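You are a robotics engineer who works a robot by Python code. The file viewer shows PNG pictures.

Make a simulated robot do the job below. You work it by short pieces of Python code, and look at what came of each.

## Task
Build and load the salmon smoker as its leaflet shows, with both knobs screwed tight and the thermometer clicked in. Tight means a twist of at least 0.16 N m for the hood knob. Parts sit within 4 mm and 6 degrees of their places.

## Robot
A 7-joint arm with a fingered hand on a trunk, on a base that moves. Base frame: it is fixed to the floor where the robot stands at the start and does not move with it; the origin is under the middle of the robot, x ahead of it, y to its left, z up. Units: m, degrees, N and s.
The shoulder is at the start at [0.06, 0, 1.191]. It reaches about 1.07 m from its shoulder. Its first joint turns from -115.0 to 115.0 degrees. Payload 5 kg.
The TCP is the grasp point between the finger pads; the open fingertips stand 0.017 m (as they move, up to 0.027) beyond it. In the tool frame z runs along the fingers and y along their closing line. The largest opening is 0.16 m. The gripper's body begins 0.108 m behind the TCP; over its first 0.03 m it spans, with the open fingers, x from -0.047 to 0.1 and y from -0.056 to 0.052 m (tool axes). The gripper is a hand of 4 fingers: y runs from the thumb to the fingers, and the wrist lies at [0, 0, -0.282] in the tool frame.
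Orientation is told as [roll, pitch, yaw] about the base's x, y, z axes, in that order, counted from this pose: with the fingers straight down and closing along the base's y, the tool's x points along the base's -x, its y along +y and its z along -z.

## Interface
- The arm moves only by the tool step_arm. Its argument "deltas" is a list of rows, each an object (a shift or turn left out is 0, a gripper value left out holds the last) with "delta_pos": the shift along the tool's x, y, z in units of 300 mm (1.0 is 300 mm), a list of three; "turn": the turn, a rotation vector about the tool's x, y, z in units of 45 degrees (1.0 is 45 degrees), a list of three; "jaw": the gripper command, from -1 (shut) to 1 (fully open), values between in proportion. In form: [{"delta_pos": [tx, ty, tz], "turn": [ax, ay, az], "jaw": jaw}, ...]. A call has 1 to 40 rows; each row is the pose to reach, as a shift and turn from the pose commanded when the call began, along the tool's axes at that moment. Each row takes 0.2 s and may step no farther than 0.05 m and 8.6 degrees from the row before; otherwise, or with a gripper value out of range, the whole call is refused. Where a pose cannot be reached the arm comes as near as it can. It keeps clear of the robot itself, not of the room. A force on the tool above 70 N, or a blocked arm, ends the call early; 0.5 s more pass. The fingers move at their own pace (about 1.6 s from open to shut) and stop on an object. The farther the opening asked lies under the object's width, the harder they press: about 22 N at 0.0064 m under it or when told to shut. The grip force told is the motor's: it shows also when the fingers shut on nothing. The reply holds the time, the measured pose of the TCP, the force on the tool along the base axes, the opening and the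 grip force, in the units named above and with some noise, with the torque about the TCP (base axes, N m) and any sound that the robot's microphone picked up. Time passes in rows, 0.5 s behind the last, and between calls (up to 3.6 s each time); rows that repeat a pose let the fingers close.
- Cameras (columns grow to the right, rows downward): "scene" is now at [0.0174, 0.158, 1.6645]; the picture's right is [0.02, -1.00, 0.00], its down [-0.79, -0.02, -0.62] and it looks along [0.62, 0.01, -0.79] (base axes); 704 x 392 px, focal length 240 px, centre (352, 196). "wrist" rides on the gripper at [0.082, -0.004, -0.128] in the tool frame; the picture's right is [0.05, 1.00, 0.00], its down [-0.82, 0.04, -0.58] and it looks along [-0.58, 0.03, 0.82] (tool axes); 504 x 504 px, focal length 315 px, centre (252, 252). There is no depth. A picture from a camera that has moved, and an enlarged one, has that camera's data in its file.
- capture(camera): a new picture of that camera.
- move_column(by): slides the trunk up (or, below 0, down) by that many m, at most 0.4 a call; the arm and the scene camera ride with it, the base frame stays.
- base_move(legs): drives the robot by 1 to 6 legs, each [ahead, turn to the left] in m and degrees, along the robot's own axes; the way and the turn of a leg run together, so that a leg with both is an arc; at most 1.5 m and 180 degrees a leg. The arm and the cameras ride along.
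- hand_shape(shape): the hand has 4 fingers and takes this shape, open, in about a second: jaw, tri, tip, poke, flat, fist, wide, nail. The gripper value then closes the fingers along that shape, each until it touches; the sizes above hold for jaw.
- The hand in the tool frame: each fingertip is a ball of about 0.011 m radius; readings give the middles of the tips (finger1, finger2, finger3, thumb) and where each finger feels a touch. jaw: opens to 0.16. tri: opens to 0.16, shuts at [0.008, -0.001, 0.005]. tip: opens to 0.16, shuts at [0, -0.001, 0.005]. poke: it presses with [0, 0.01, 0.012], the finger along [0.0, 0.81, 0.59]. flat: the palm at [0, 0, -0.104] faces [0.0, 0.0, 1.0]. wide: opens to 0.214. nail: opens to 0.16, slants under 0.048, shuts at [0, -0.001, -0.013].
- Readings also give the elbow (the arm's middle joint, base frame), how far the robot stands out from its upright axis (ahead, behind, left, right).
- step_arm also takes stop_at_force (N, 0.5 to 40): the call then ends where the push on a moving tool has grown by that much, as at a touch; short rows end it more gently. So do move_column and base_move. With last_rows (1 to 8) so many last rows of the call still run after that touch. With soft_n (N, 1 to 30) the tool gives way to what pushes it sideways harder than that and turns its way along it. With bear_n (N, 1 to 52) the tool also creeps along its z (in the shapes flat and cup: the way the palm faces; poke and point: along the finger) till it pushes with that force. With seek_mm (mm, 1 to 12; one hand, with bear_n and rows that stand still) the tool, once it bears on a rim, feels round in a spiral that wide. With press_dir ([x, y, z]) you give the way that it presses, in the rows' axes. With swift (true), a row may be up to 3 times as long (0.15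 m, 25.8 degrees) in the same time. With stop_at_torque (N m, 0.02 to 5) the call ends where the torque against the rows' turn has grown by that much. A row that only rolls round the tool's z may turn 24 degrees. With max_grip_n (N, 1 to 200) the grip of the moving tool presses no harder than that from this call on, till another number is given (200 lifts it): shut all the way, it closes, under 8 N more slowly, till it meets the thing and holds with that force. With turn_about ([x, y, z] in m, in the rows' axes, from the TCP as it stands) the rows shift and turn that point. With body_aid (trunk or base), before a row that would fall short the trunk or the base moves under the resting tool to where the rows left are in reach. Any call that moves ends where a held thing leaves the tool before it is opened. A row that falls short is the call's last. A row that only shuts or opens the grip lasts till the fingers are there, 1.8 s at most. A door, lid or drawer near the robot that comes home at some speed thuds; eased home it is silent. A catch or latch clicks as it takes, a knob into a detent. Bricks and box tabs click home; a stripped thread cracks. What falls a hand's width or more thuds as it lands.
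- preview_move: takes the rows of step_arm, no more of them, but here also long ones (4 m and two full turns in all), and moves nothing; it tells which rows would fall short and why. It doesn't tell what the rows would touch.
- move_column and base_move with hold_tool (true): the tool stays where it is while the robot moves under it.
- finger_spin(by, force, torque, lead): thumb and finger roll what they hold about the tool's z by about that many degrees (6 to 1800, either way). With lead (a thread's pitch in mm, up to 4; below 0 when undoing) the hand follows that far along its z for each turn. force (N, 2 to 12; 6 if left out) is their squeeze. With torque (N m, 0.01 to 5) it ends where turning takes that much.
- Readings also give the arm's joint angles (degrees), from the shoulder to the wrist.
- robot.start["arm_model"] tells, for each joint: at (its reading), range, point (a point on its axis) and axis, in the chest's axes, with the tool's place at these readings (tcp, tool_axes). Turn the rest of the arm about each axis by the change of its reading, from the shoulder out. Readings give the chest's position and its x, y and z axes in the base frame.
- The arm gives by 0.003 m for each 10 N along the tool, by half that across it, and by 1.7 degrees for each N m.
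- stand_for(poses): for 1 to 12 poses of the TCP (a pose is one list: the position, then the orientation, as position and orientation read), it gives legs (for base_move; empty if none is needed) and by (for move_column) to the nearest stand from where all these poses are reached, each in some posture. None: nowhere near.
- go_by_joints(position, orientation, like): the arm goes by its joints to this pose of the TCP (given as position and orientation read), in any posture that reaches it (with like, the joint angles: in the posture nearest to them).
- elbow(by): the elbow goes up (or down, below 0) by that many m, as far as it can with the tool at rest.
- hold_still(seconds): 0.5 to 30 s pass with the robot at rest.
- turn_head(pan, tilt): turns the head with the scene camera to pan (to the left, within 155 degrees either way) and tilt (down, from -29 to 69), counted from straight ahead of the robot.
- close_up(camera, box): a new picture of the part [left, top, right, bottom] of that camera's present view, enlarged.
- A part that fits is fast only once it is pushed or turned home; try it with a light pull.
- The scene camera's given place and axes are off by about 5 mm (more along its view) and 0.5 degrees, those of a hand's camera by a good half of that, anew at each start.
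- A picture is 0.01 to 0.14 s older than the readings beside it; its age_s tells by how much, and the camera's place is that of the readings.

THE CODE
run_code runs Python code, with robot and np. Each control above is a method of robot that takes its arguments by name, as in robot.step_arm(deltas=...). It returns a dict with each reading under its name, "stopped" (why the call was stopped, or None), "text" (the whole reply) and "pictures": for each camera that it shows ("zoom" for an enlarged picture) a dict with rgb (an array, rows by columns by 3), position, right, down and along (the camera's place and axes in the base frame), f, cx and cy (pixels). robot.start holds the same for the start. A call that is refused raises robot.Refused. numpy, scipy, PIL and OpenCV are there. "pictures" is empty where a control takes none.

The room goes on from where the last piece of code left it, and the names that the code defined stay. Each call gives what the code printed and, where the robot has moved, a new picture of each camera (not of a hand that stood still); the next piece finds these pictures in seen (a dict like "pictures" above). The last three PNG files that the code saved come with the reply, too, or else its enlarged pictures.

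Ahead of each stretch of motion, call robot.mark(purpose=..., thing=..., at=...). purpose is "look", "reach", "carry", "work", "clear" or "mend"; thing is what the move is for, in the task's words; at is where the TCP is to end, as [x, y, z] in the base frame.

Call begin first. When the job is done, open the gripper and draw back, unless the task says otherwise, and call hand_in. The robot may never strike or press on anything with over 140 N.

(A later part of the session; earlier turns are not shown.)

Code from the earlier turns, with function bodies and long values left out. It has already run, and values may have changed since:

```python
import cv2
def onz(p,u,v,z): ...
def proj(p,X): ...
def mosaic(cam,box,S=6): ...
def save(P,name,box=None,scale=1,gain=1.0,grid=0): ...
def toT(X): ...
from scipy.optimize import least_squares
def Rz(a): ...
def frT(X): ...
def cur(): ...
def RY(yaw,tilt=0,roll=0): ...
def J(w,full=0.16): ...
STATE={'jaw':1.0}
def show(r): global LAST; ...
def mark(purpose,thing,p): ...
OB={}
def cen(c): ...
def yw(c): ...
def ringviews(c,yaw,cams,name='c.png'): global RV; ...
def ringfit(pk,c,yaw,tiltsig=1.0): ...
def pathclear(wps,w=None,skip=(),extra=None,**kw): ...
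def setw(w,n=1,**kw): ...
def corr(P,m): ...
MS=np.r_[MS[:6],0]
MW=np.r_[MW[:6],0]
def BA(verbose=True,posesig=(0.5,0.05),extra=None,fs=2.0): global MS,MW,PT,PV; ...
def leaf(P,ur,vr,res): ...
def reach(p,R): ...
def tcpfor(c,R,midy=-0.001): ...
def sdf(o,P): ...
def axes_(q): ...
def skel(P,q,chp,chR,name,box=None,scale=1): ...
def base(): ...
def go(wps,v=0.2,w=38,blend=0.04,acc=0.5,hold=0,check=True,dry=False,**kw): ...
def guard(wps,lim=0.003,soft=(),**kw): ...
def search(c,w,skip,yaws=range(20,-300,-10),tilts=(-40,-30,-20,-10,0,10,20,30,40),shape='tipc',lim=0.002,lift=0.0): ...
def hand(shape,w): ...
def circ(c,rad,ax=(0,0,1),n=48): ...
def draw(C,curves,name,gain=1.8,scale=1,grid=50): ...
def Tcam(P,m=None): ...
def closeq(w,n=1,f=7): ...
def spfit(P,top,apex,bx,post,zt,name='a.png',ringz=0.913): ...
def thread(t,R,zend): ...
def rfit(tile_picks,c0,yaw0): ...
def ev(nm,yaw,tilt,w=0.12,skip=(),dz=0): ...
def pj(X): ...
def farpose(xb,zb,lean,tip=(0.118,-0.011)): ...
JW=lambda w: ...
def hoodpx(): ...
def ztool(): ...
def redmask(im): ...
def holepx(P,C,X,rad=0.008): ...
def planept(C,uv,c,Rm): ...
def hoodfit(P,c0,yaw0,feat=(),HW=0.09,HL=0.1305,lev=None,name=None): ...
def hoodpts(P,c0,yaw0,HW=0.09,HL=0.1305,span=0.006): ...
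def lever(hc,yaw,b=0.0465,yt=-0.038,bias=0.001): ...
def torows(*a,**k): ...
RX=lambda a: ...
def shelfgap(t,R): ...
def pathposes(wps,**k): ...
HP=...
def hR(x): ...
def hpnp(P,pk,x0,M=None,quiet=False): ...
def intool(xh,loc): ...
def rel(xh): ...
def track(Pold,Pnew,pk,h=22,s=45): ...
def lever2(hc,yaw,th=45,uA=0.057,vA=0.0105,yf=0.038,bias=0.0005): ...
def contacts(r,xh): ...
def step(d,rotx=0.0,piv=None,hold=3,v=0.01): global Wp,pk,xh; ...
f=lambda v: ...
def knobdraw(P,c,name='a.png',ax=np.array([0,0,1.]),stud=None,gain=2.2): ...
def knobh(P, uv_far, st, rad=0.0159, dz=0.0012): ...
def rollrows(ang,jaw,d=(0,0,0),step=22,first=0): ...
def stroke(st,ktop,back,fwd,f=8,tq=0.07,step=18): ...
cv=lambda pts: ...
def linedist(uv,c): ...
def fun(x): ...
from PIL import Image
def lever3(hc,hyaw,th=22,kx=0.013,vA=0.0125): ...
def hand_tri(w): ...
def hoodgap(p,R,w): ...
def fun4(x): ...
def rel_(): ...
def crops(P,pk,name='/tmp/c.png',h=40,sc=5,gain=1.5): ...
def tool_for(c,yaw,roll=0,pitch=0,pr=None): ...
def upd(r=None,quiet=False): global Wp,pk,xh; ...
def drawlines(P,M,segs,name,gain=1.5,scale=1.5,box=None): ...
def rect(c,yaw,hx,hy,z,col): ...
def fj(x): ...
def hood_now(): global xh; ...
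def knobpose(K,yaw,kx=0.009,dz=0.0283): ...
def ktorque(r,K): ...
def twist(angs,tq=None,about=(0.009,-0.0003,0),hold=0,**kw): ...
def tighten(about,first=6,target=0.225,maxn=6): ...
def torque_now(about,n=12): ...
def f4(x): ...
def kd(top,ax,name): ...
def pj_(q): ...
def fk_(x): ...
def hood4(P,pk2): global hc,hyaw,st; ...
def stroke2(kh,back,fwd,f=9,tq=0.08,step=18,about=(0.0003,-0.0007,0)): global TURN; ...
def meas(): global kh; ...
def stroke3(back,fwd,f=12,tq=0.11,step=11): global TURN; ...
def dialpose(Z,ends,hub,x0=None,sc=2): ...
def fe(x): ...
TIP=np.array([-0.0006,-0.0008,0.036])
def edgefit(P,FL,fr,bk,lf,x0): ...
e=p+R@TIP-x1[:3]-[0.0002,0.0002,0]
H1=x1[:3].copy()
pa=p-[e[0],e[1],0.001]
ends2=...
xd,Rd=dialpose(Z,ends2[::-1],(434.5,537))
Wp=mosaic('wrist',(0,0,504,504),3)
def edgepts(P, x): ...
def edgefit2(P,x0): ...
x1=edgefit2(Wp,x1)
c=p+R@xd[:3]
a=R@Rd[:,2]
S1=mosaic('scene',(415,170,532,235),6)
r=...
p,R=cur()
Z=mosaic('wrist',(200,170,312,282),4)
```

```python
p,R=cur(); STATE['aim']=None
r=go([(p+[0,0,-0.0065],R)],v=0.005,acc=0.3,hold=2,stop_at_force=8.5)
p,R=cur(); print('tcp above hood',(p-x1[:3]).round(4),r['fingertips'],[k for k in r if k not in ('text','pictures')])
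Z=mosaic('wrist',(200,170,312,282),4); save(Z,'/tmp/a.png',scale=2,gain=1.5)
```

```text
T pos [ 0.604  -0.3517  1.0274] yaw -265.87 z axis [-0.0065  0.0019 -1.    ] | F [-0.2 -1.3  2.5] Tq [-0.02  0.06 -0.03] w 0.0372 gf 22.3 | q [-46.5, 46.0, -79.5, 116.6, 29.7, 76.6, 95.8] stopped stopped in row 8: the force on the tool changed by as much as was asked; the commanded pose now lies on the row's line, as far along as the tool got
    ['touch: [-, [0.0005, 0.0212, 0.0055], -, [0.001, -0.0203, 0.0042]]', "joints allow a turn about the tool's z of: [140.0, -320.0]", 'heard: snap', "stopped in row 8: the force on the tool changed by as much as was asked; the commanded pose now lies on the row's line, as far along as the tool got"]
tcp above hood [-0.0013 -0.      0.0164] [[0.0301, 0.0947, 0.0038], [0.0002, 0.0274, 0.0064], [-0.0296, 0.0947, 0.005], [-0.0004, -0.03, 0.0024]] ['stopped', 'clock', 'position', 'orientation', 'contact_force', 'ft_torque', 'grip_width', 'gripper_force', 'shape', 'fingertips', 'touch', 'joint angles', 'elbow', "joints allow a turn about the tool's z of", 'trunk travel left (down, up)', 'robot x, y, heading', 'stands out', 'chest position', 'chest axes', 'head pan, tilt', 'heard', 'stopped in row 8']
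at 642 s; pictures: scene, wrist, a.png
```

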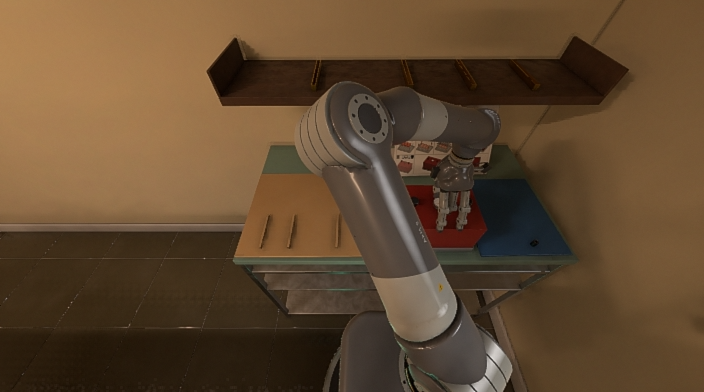

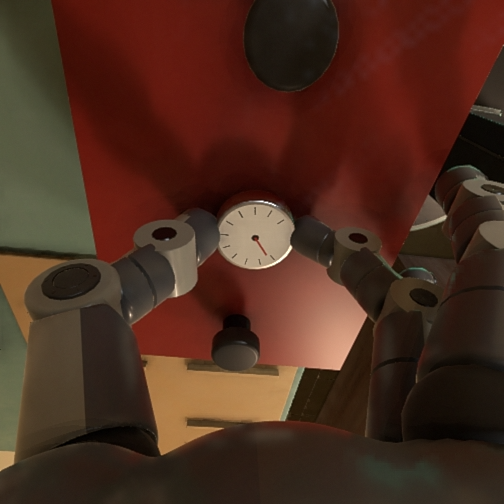

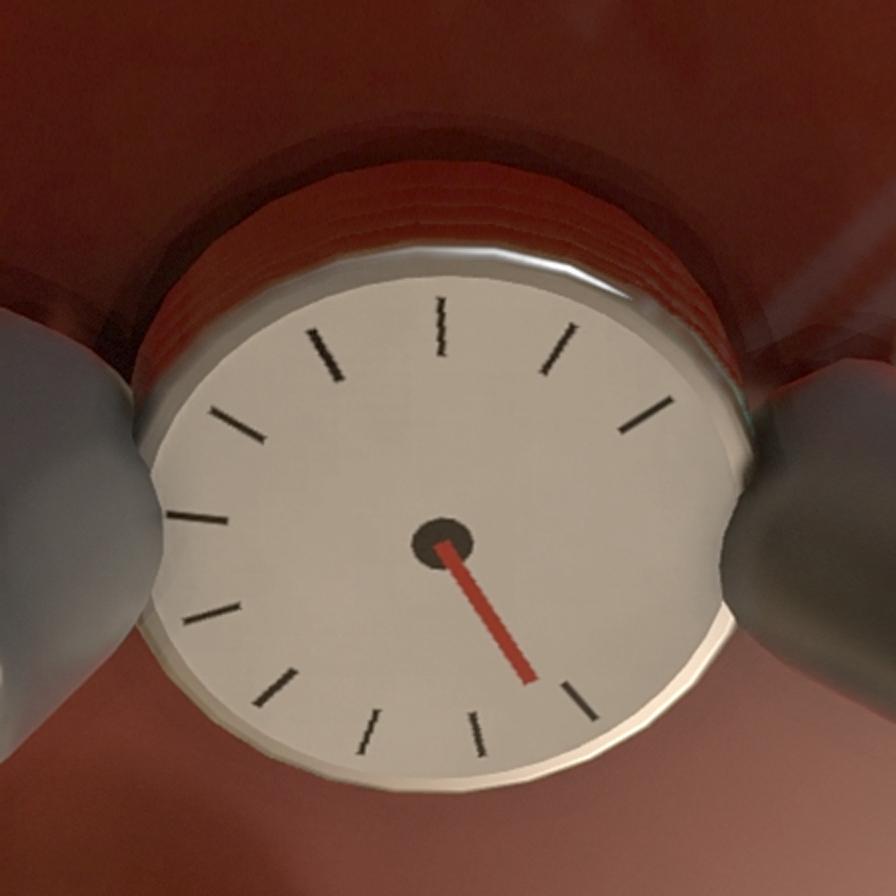

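```python
p,R=cur(); STATE['aim']=None
r=go([(p+[0,0,0.0026],R)],v=0.004,acc=0.2,hold=3)
p,R=cur(); print('tcp above hood',(p-x1[:3]).round(4),r['fingertips'],r.get('heard'))
Z=mosaic('wrist',(200,170,312,282),4); save(Z,'/tmp/a.png',scale=2,gain=1.5)
Wp=mosaic('wrist',(0,0,504,504),3); x2=edgefit2(Wp,x1); print('tcp above hood (picture)',(p-x2[:3]).round(4))
```

```text
T pos [ 0.6036 -0.3516  1.0279] yaw -265.83 z axis [-0.0055  0.0016 -1.    ] | F [ 2.2 -0.7 -1.6] Tq [-0.01 -0.    0.  ] w 0.037 gf 22.3 | q [-46.7, 45.9, -79.7, 116.8, 29.7, 76.5, 95.8] stopped None
    ['mean force: [2.41, 0.57, -1.3]', 'touch: [-, [-0.0003, 0.021, 0.0058], -, [0.0008, -0.0207, 0.004]]', "joints allow a turn about the tool's z of: [140.0, -320.0]"]
tcp above hood [-0.0017  0.0001  0.0169] [[0.0301, 0.0947, 0.0038], [0.0002, 0.0274, 0.0064], [-0.0296, 0.0947, 0.005], [-0.0004, -0.03, 0.0024]] None
hood [ 0.6047 -0.352   1.01   -0.9446] [7, 6, 6] 1.9
tcp above hood (picture) [-0.0011  0.0005  0.0179]
at 644 s; pictures: scene, wrist, a.png
```

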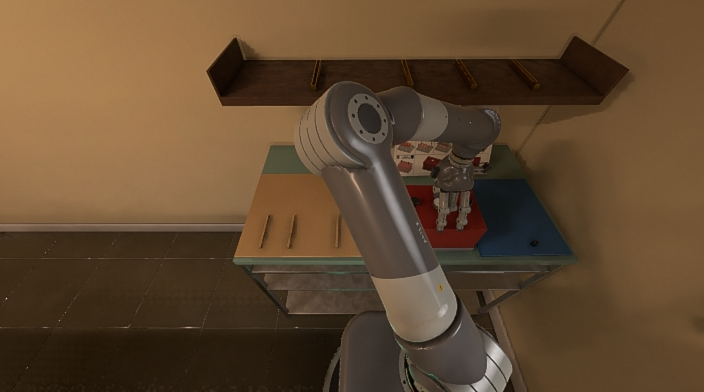

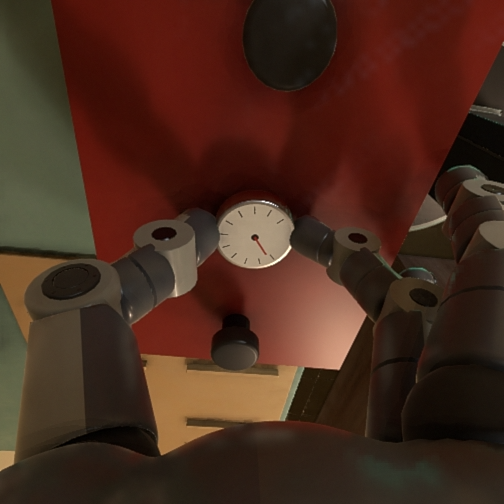

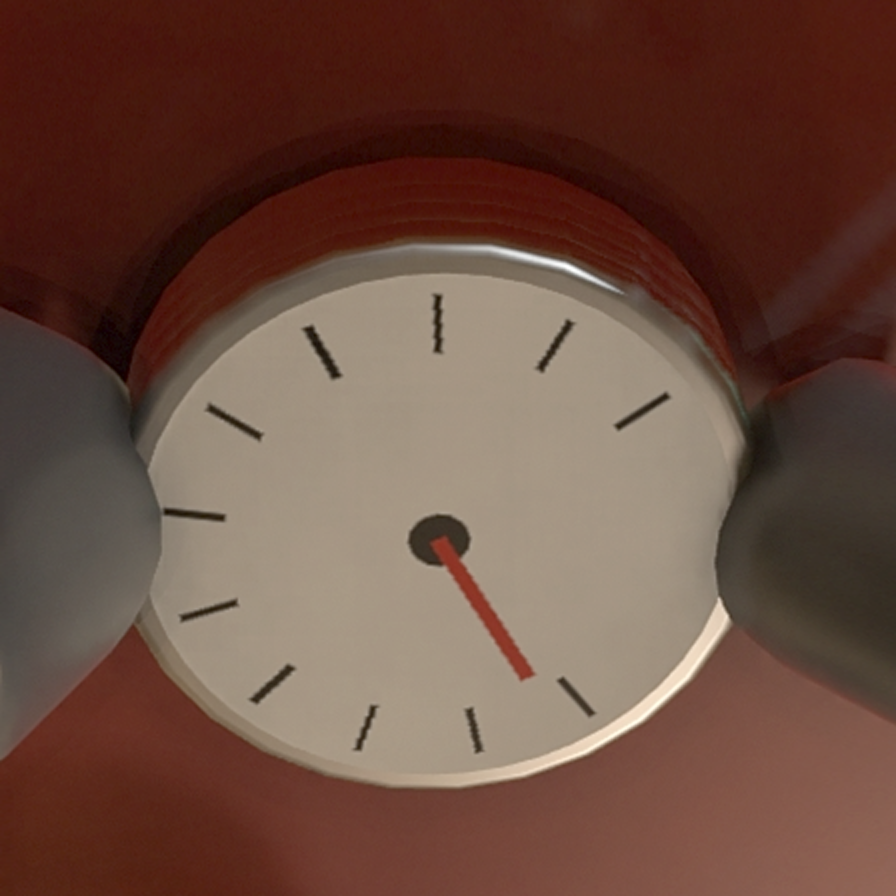

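```python
p,R=cur(); STATE['aim']=None
r=go([(p+[0.0002,0,0.0018],R)],v=0.004,acc=0.2,hold=3)
p,R=cur(); print('tcp z',p.round(4),r.get('heard'))
Wp=mosaic('wrist',(0,0,504,504),3); x2=edgefit2(Wp,x1); print('tcp above hood (picture)',(p-x2[:3]).round(4))
Z=mosaic('wrist',(200,170,312,282),4); save(Z,'/tmp/a.png',scale=2,gain=1.5)
```

```text
T pos [ 0.6042 -0.3514  1.0294] yaw -265.88 z axis [-0.0086  0.0037 -1.    ] | F [-0.6  0.5 -7.5] Tq [0.01 0.03 0.  ] w 0.0354 gf 22.1 | q [-46.7, 45.9, -79.7, 116.6, 29.5, 76.7, 95.9] stopped None
    ['mean force: [-0.35, -0.65, -6.79]', 'touch: [-, [0.0002, 0.0195, 0.0065], -, [0.0009, -0.0211, 0.0041]]', "joints allow a turn about the tool's z of: [140.0, -320.0]"]
tcp z [ 0.6042 -0.3514  1.0294] None
hood [ 0.6048 -0.3514  1.0106 -0.985 ] [7, 6, 7] 0.89
tcp above hood (picture) [-0.0006  0.      0.0188]
at 645 s; pictures: scene, wrist, a.png
```

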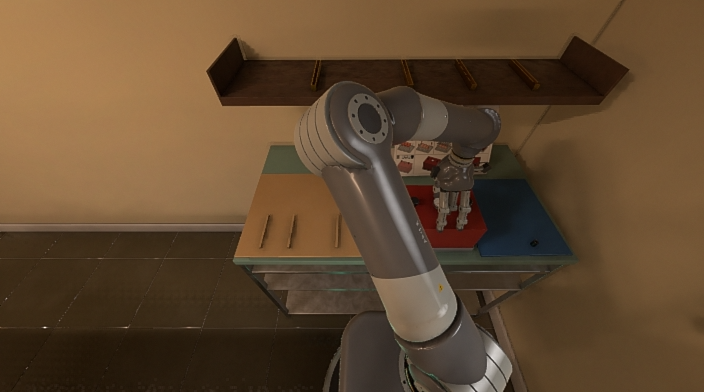

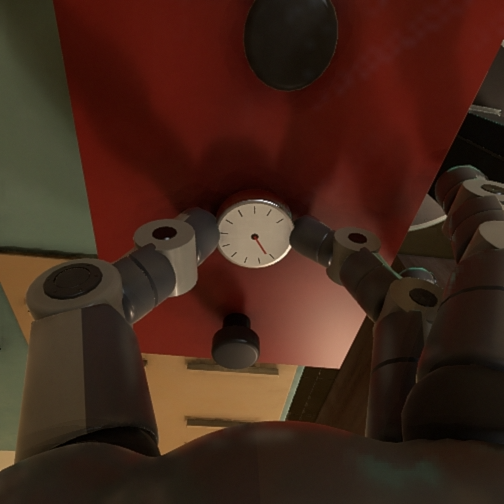

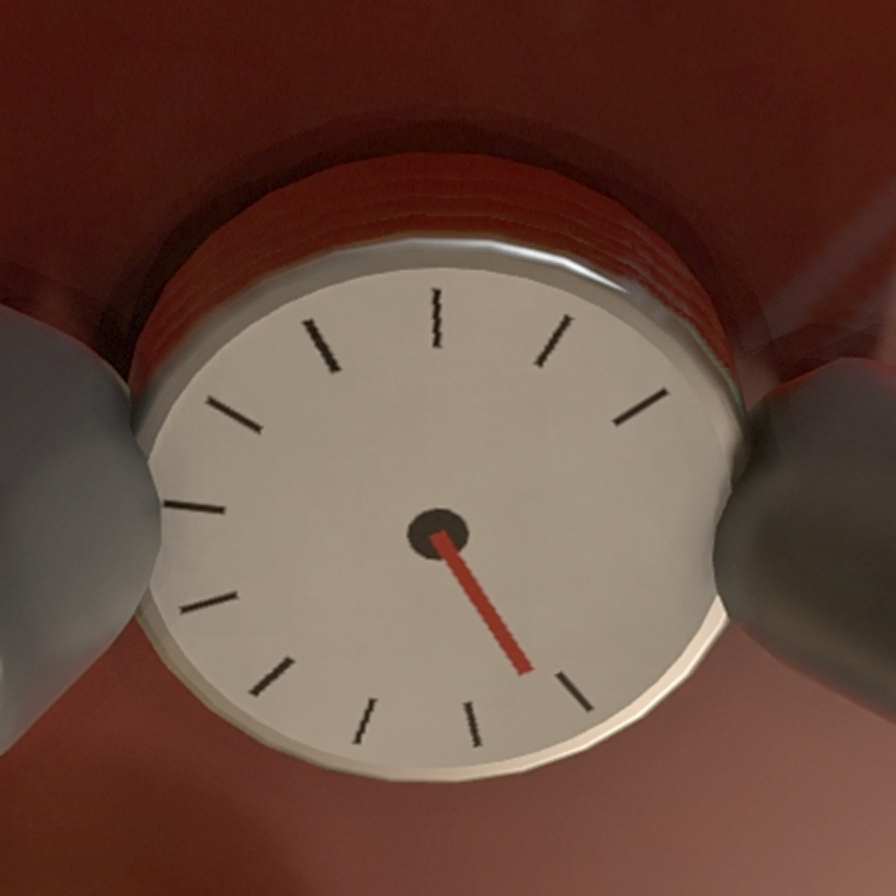

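```python
p,R=cur(); mark('clear','thermometer',np.array([0.52,-0.08,1.17]))
r=robot.step_arm(deltas=[{'jaw':J(0.07)}]*2); STATE['jaw']=J(0.07); STATE['aim']=None; show(r)
Wp=mosaic('wrist',(0,0,504,504),3); x2=edgefit2(Wp,x1)
Z=mosaic('wrist',(200,170,312,282),4); save(Z,'/tmp/a.png',scale=2,gain=1.5)
```

```text
T pos [ 0.6043 -0.3513  1.0292] yaw -265.87 z axis [-0.0071  0.0039 -1.    ] | F [-0.8 -0.1 -0.9] Tq [-0.02 -0.01  0.03] w 0.0691 gf 0.0 | q [-46.6, 45.9, -79.7, 116.6, 29.6, 76.6, 95.9] stopped None
    ['mean force: [0.04, -0.06, -0.12]', "joints allow a turn about the tool's z of: [140.0, -320.0]"]
hood [ 0.6048 -0.3516  1.0106 -0.9943] [7, 6, 7] 1.21
at 648 s; pictures: scene, wrist, a.png
```

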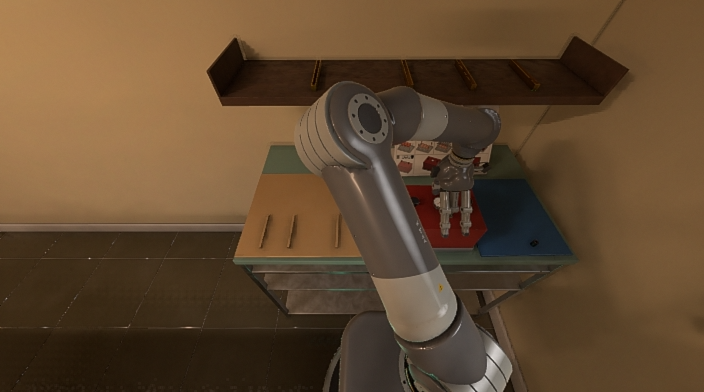

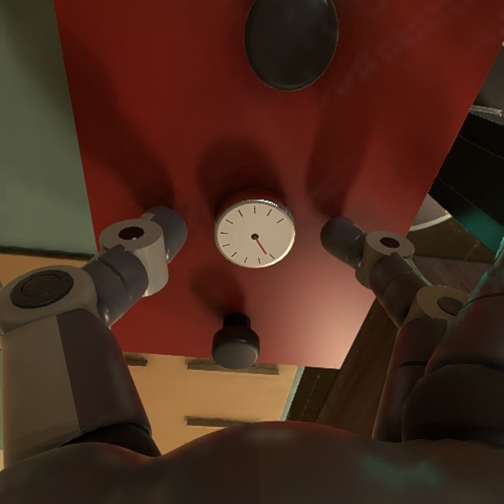

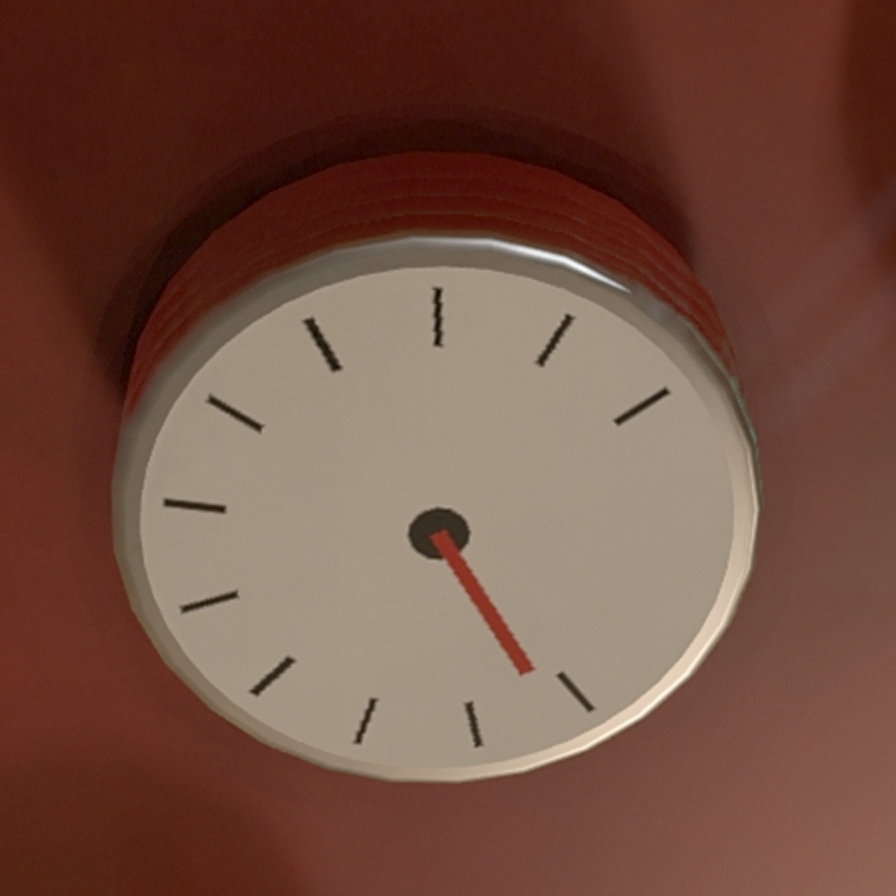

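```python
ends3=np.array([(668,390),(571,316),(438,288),(308,319),(209,398),(164,502),(182,610),(252,693),(358,743),(478,746),(592,710)],float)
xd,Rd=dialpose(Z,ends3[::-1],(439,533)); p,R=cur(); print('dial top rel hood centre',(p+R@xd[:3]-x2[:3]).round(4))
OB['thermo']=('c',x2[0],x2[1],0.021,1.01,1.028)
wps=[(p+[0,0,0.075],R,J(0.10)),(np.array([0.56,-0.03,1.15]),RY(-235),1.0)]
print(pathclear(wps,blend=0.04)); STATE['aim']=None; go(wps,dry=True)
r=go(wps,v=0.18,blend=0.04,hold=1)
Sp=mosaic('scene',(385,178,502,256),6); drawlines(Sp,MS,[],'/tmp/s.png',scale=2)
S=robot.capture(camera='scene')['pictures']['scene']; S0=robot.start['pictures']['scene']
Image.fromarray(cv2.resize(S['rgb'],None,fx=2,fy=2,interpolation=cv2.INTER_CUBIC)).save('/tmp/a.png')
```

```text
dial in tool [-0.0005 -0.0004  0.001 ] [-84.1    1.4    0.36] rms 0.55 axis T [ 0.018 -0.001 -1.   ] 12h dir -1.8 centre T [ 0.6047 -0.3508  1.0282]
dial top rel hood centre [-0.0001  0.0007  0.0176]
[(0.009, 'hood', array([ 0.604, -0.351,  1.037])), (0.026, 'thermo', array([ 0.604, -0.351,  1.056])), (0.0687, 'knob1', array([ 0.596, -0.289,  1.113]))]
13 every row is in reach
fingertips at the last pose, as now bent (base frame): [[0.473, 0.128, 1.165], [0.479, 0.212, 1.144], [0.419, 0.153, 1.165], [0.517, 0.296, 1.146]]
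T pos [ 0.5559 -0.0305  1.1517] yaw -234.91 z axis [ 0.0069 -0.0009 -1.    ] | F [ 0.4 -0.3 -0.4] Tq [ 0.01  0.   -0.02] w 0.16 gf 0.0 | q [-98.9, 42.5, -97.4, 111.8, 15.0, 93.7, 103.8] stopped None
    ["joints allow a turn about the tool's z of: [130.0, -320.0]"]
at 651 s; pictures: scene, wrist, s.png, a.png
```

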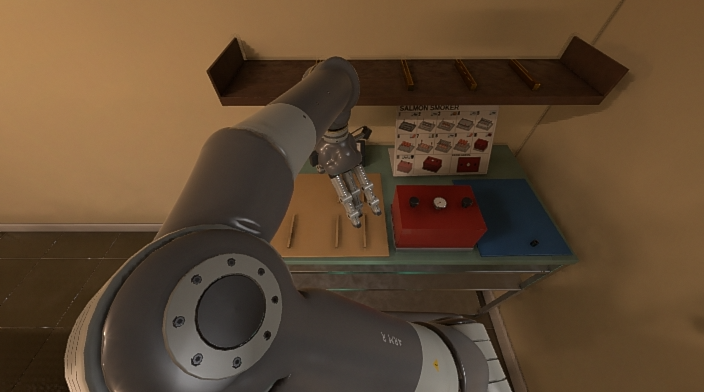

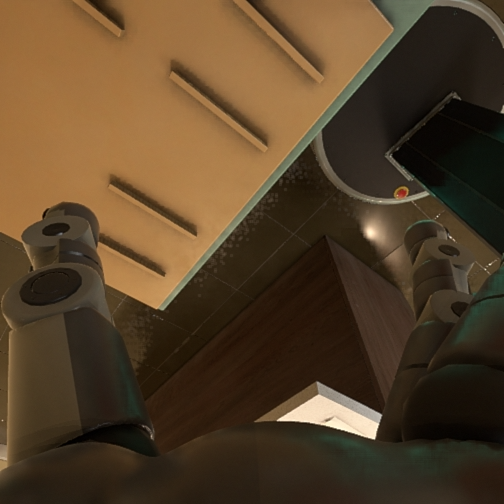

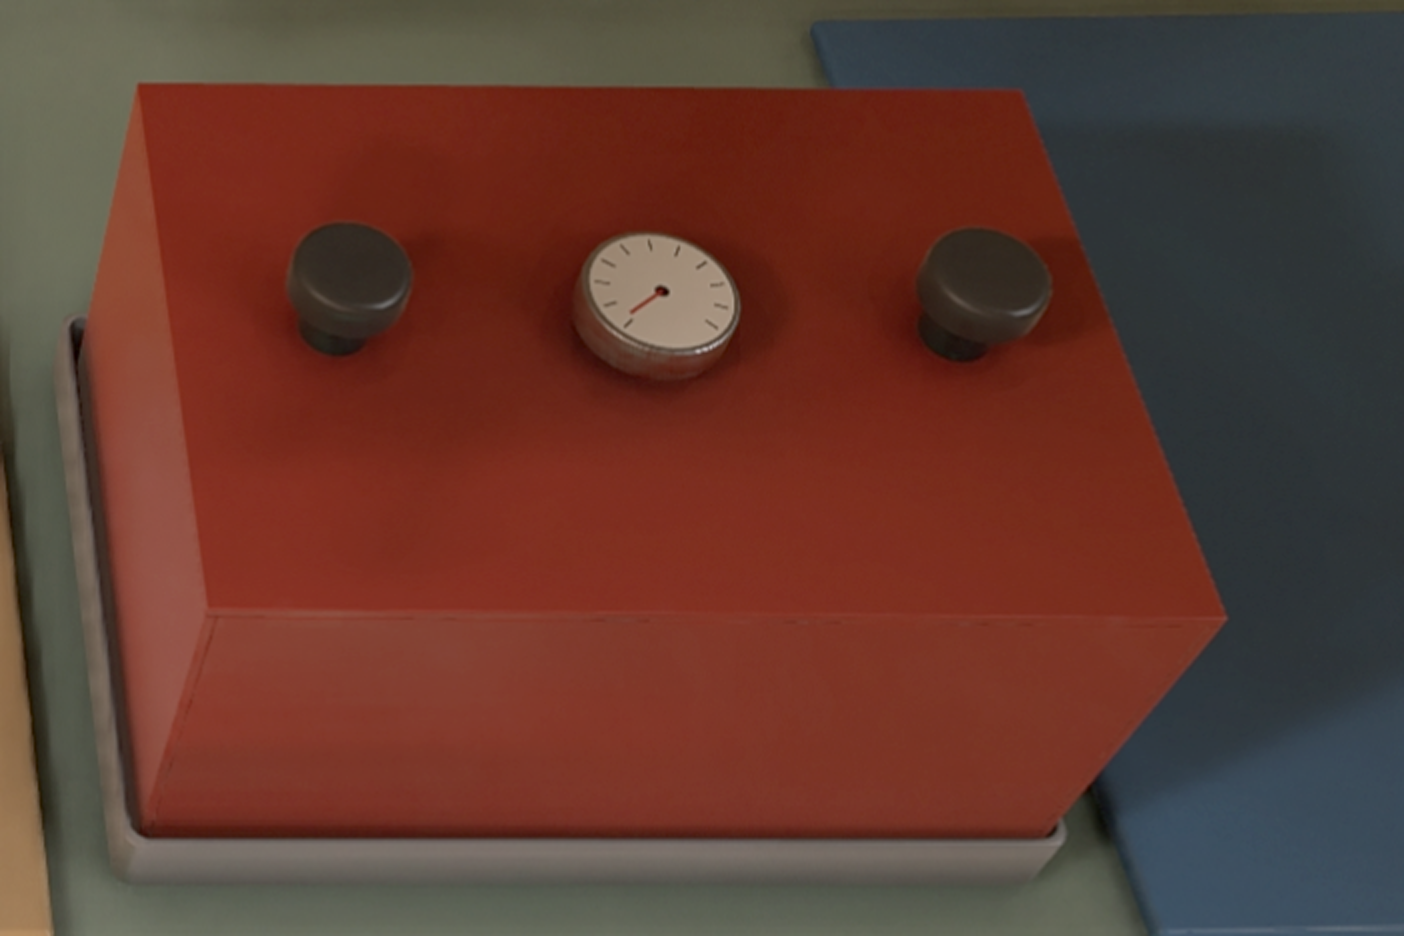

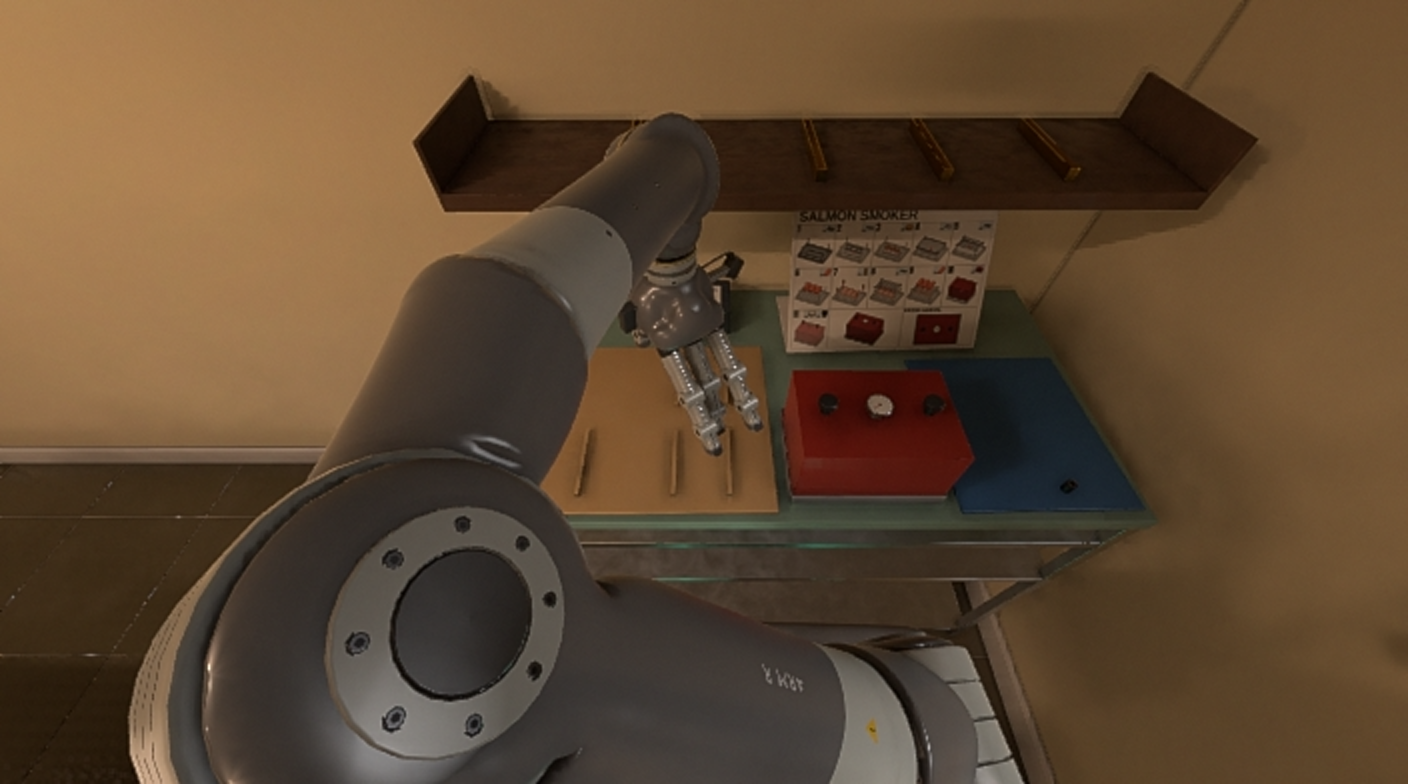

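```python
S2=mosaic('scene',(480,210,597,275),6); C2=corr(S2,MS)
im=cv2.resize(np.clip(255*(S2['rgb']/255.)**(1/2.2),0,255).astype(np.uint8),None,fx=8,fy=8,interpolation=cv2.INTER_CUBIC)
Image.fromarray(im[160*8:235*8,285*8:370*8]).save('/tmp/a.png')
top=np.array([674/2,(1162-780)/2]); 
for zt in (0.888,0.890,0.8925,0.895): print(zt,toT(onz(C2,*top,zt)).round(4))
print('foot near edge',toT(onz(C2,640/2,(1220-780)/2,0.8675)).round(4),'left',toT(onz(C2,601/2,(1188-780)/2,0.8675)).round(4))
CS=corr(Sp,MS); spk={k:np.array(v)/2 for k,v in {'BL':(137,84),'BR':(1022,90),'FL':(207,609),'FR':(1227,618)}.items()}
def f4(x): return np.concatenate([np.array(proj(CS,frT(np.r_[x[:2],1.0104]+Rz(x[2])@np.array(HP[k]))))[:2]-uv for k,uv in spk.items()])
s=least_squares(f4,[0.606,-0.35,0],x_scale=[1e-3,1e-3,1]); print(s.x.round(4),s.fun.round(1))
for h in (0.014,0.016,0.018): print(h,(toT(onz(CS,662/2,291/2,1.0104+h))[:2]-s.x[:2]).round(4))
```

```text
0.888 [ 0.536  -0.7127  0.888 ]
0.89 [ 0.5349 -0.711   0.89  ]
0.8925 [ 0.5336 -0.7089  0.8925]
0.895 [ 0.5323 -0.7068  0.895 ]
foot near edge [ 0.5277 -0.7108  0.8675] left [ 0.5382 -0.7041  0.8675]
[ 0.6054 -0.3512 -0.812 ] [-1.1 -0.8  0.2 -0.5 -0.5  0.2  1.2  0.5]
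0.014 [ 0.0033 -0.0022]
0.016 [ 0.0017 -0.0013]
0.018 [ 0.0002 -0.0004]
at 651 s; pictures: a.png
```

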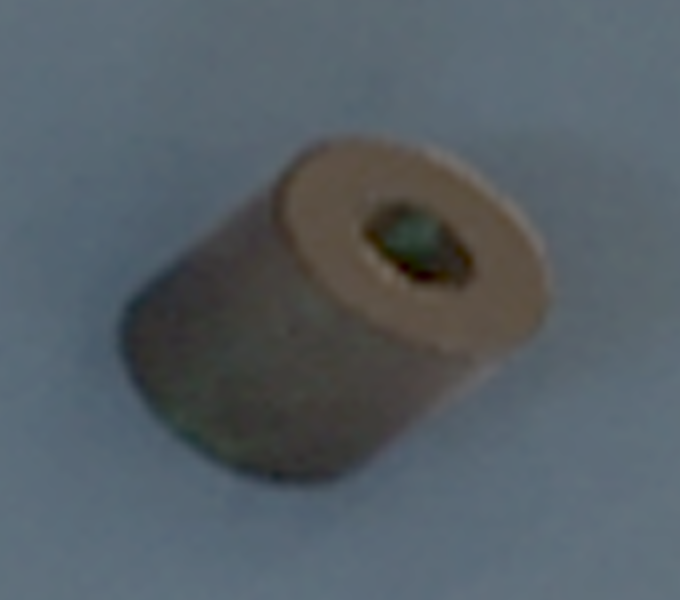

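Request:
hand_in()

```text
Handed in.
```

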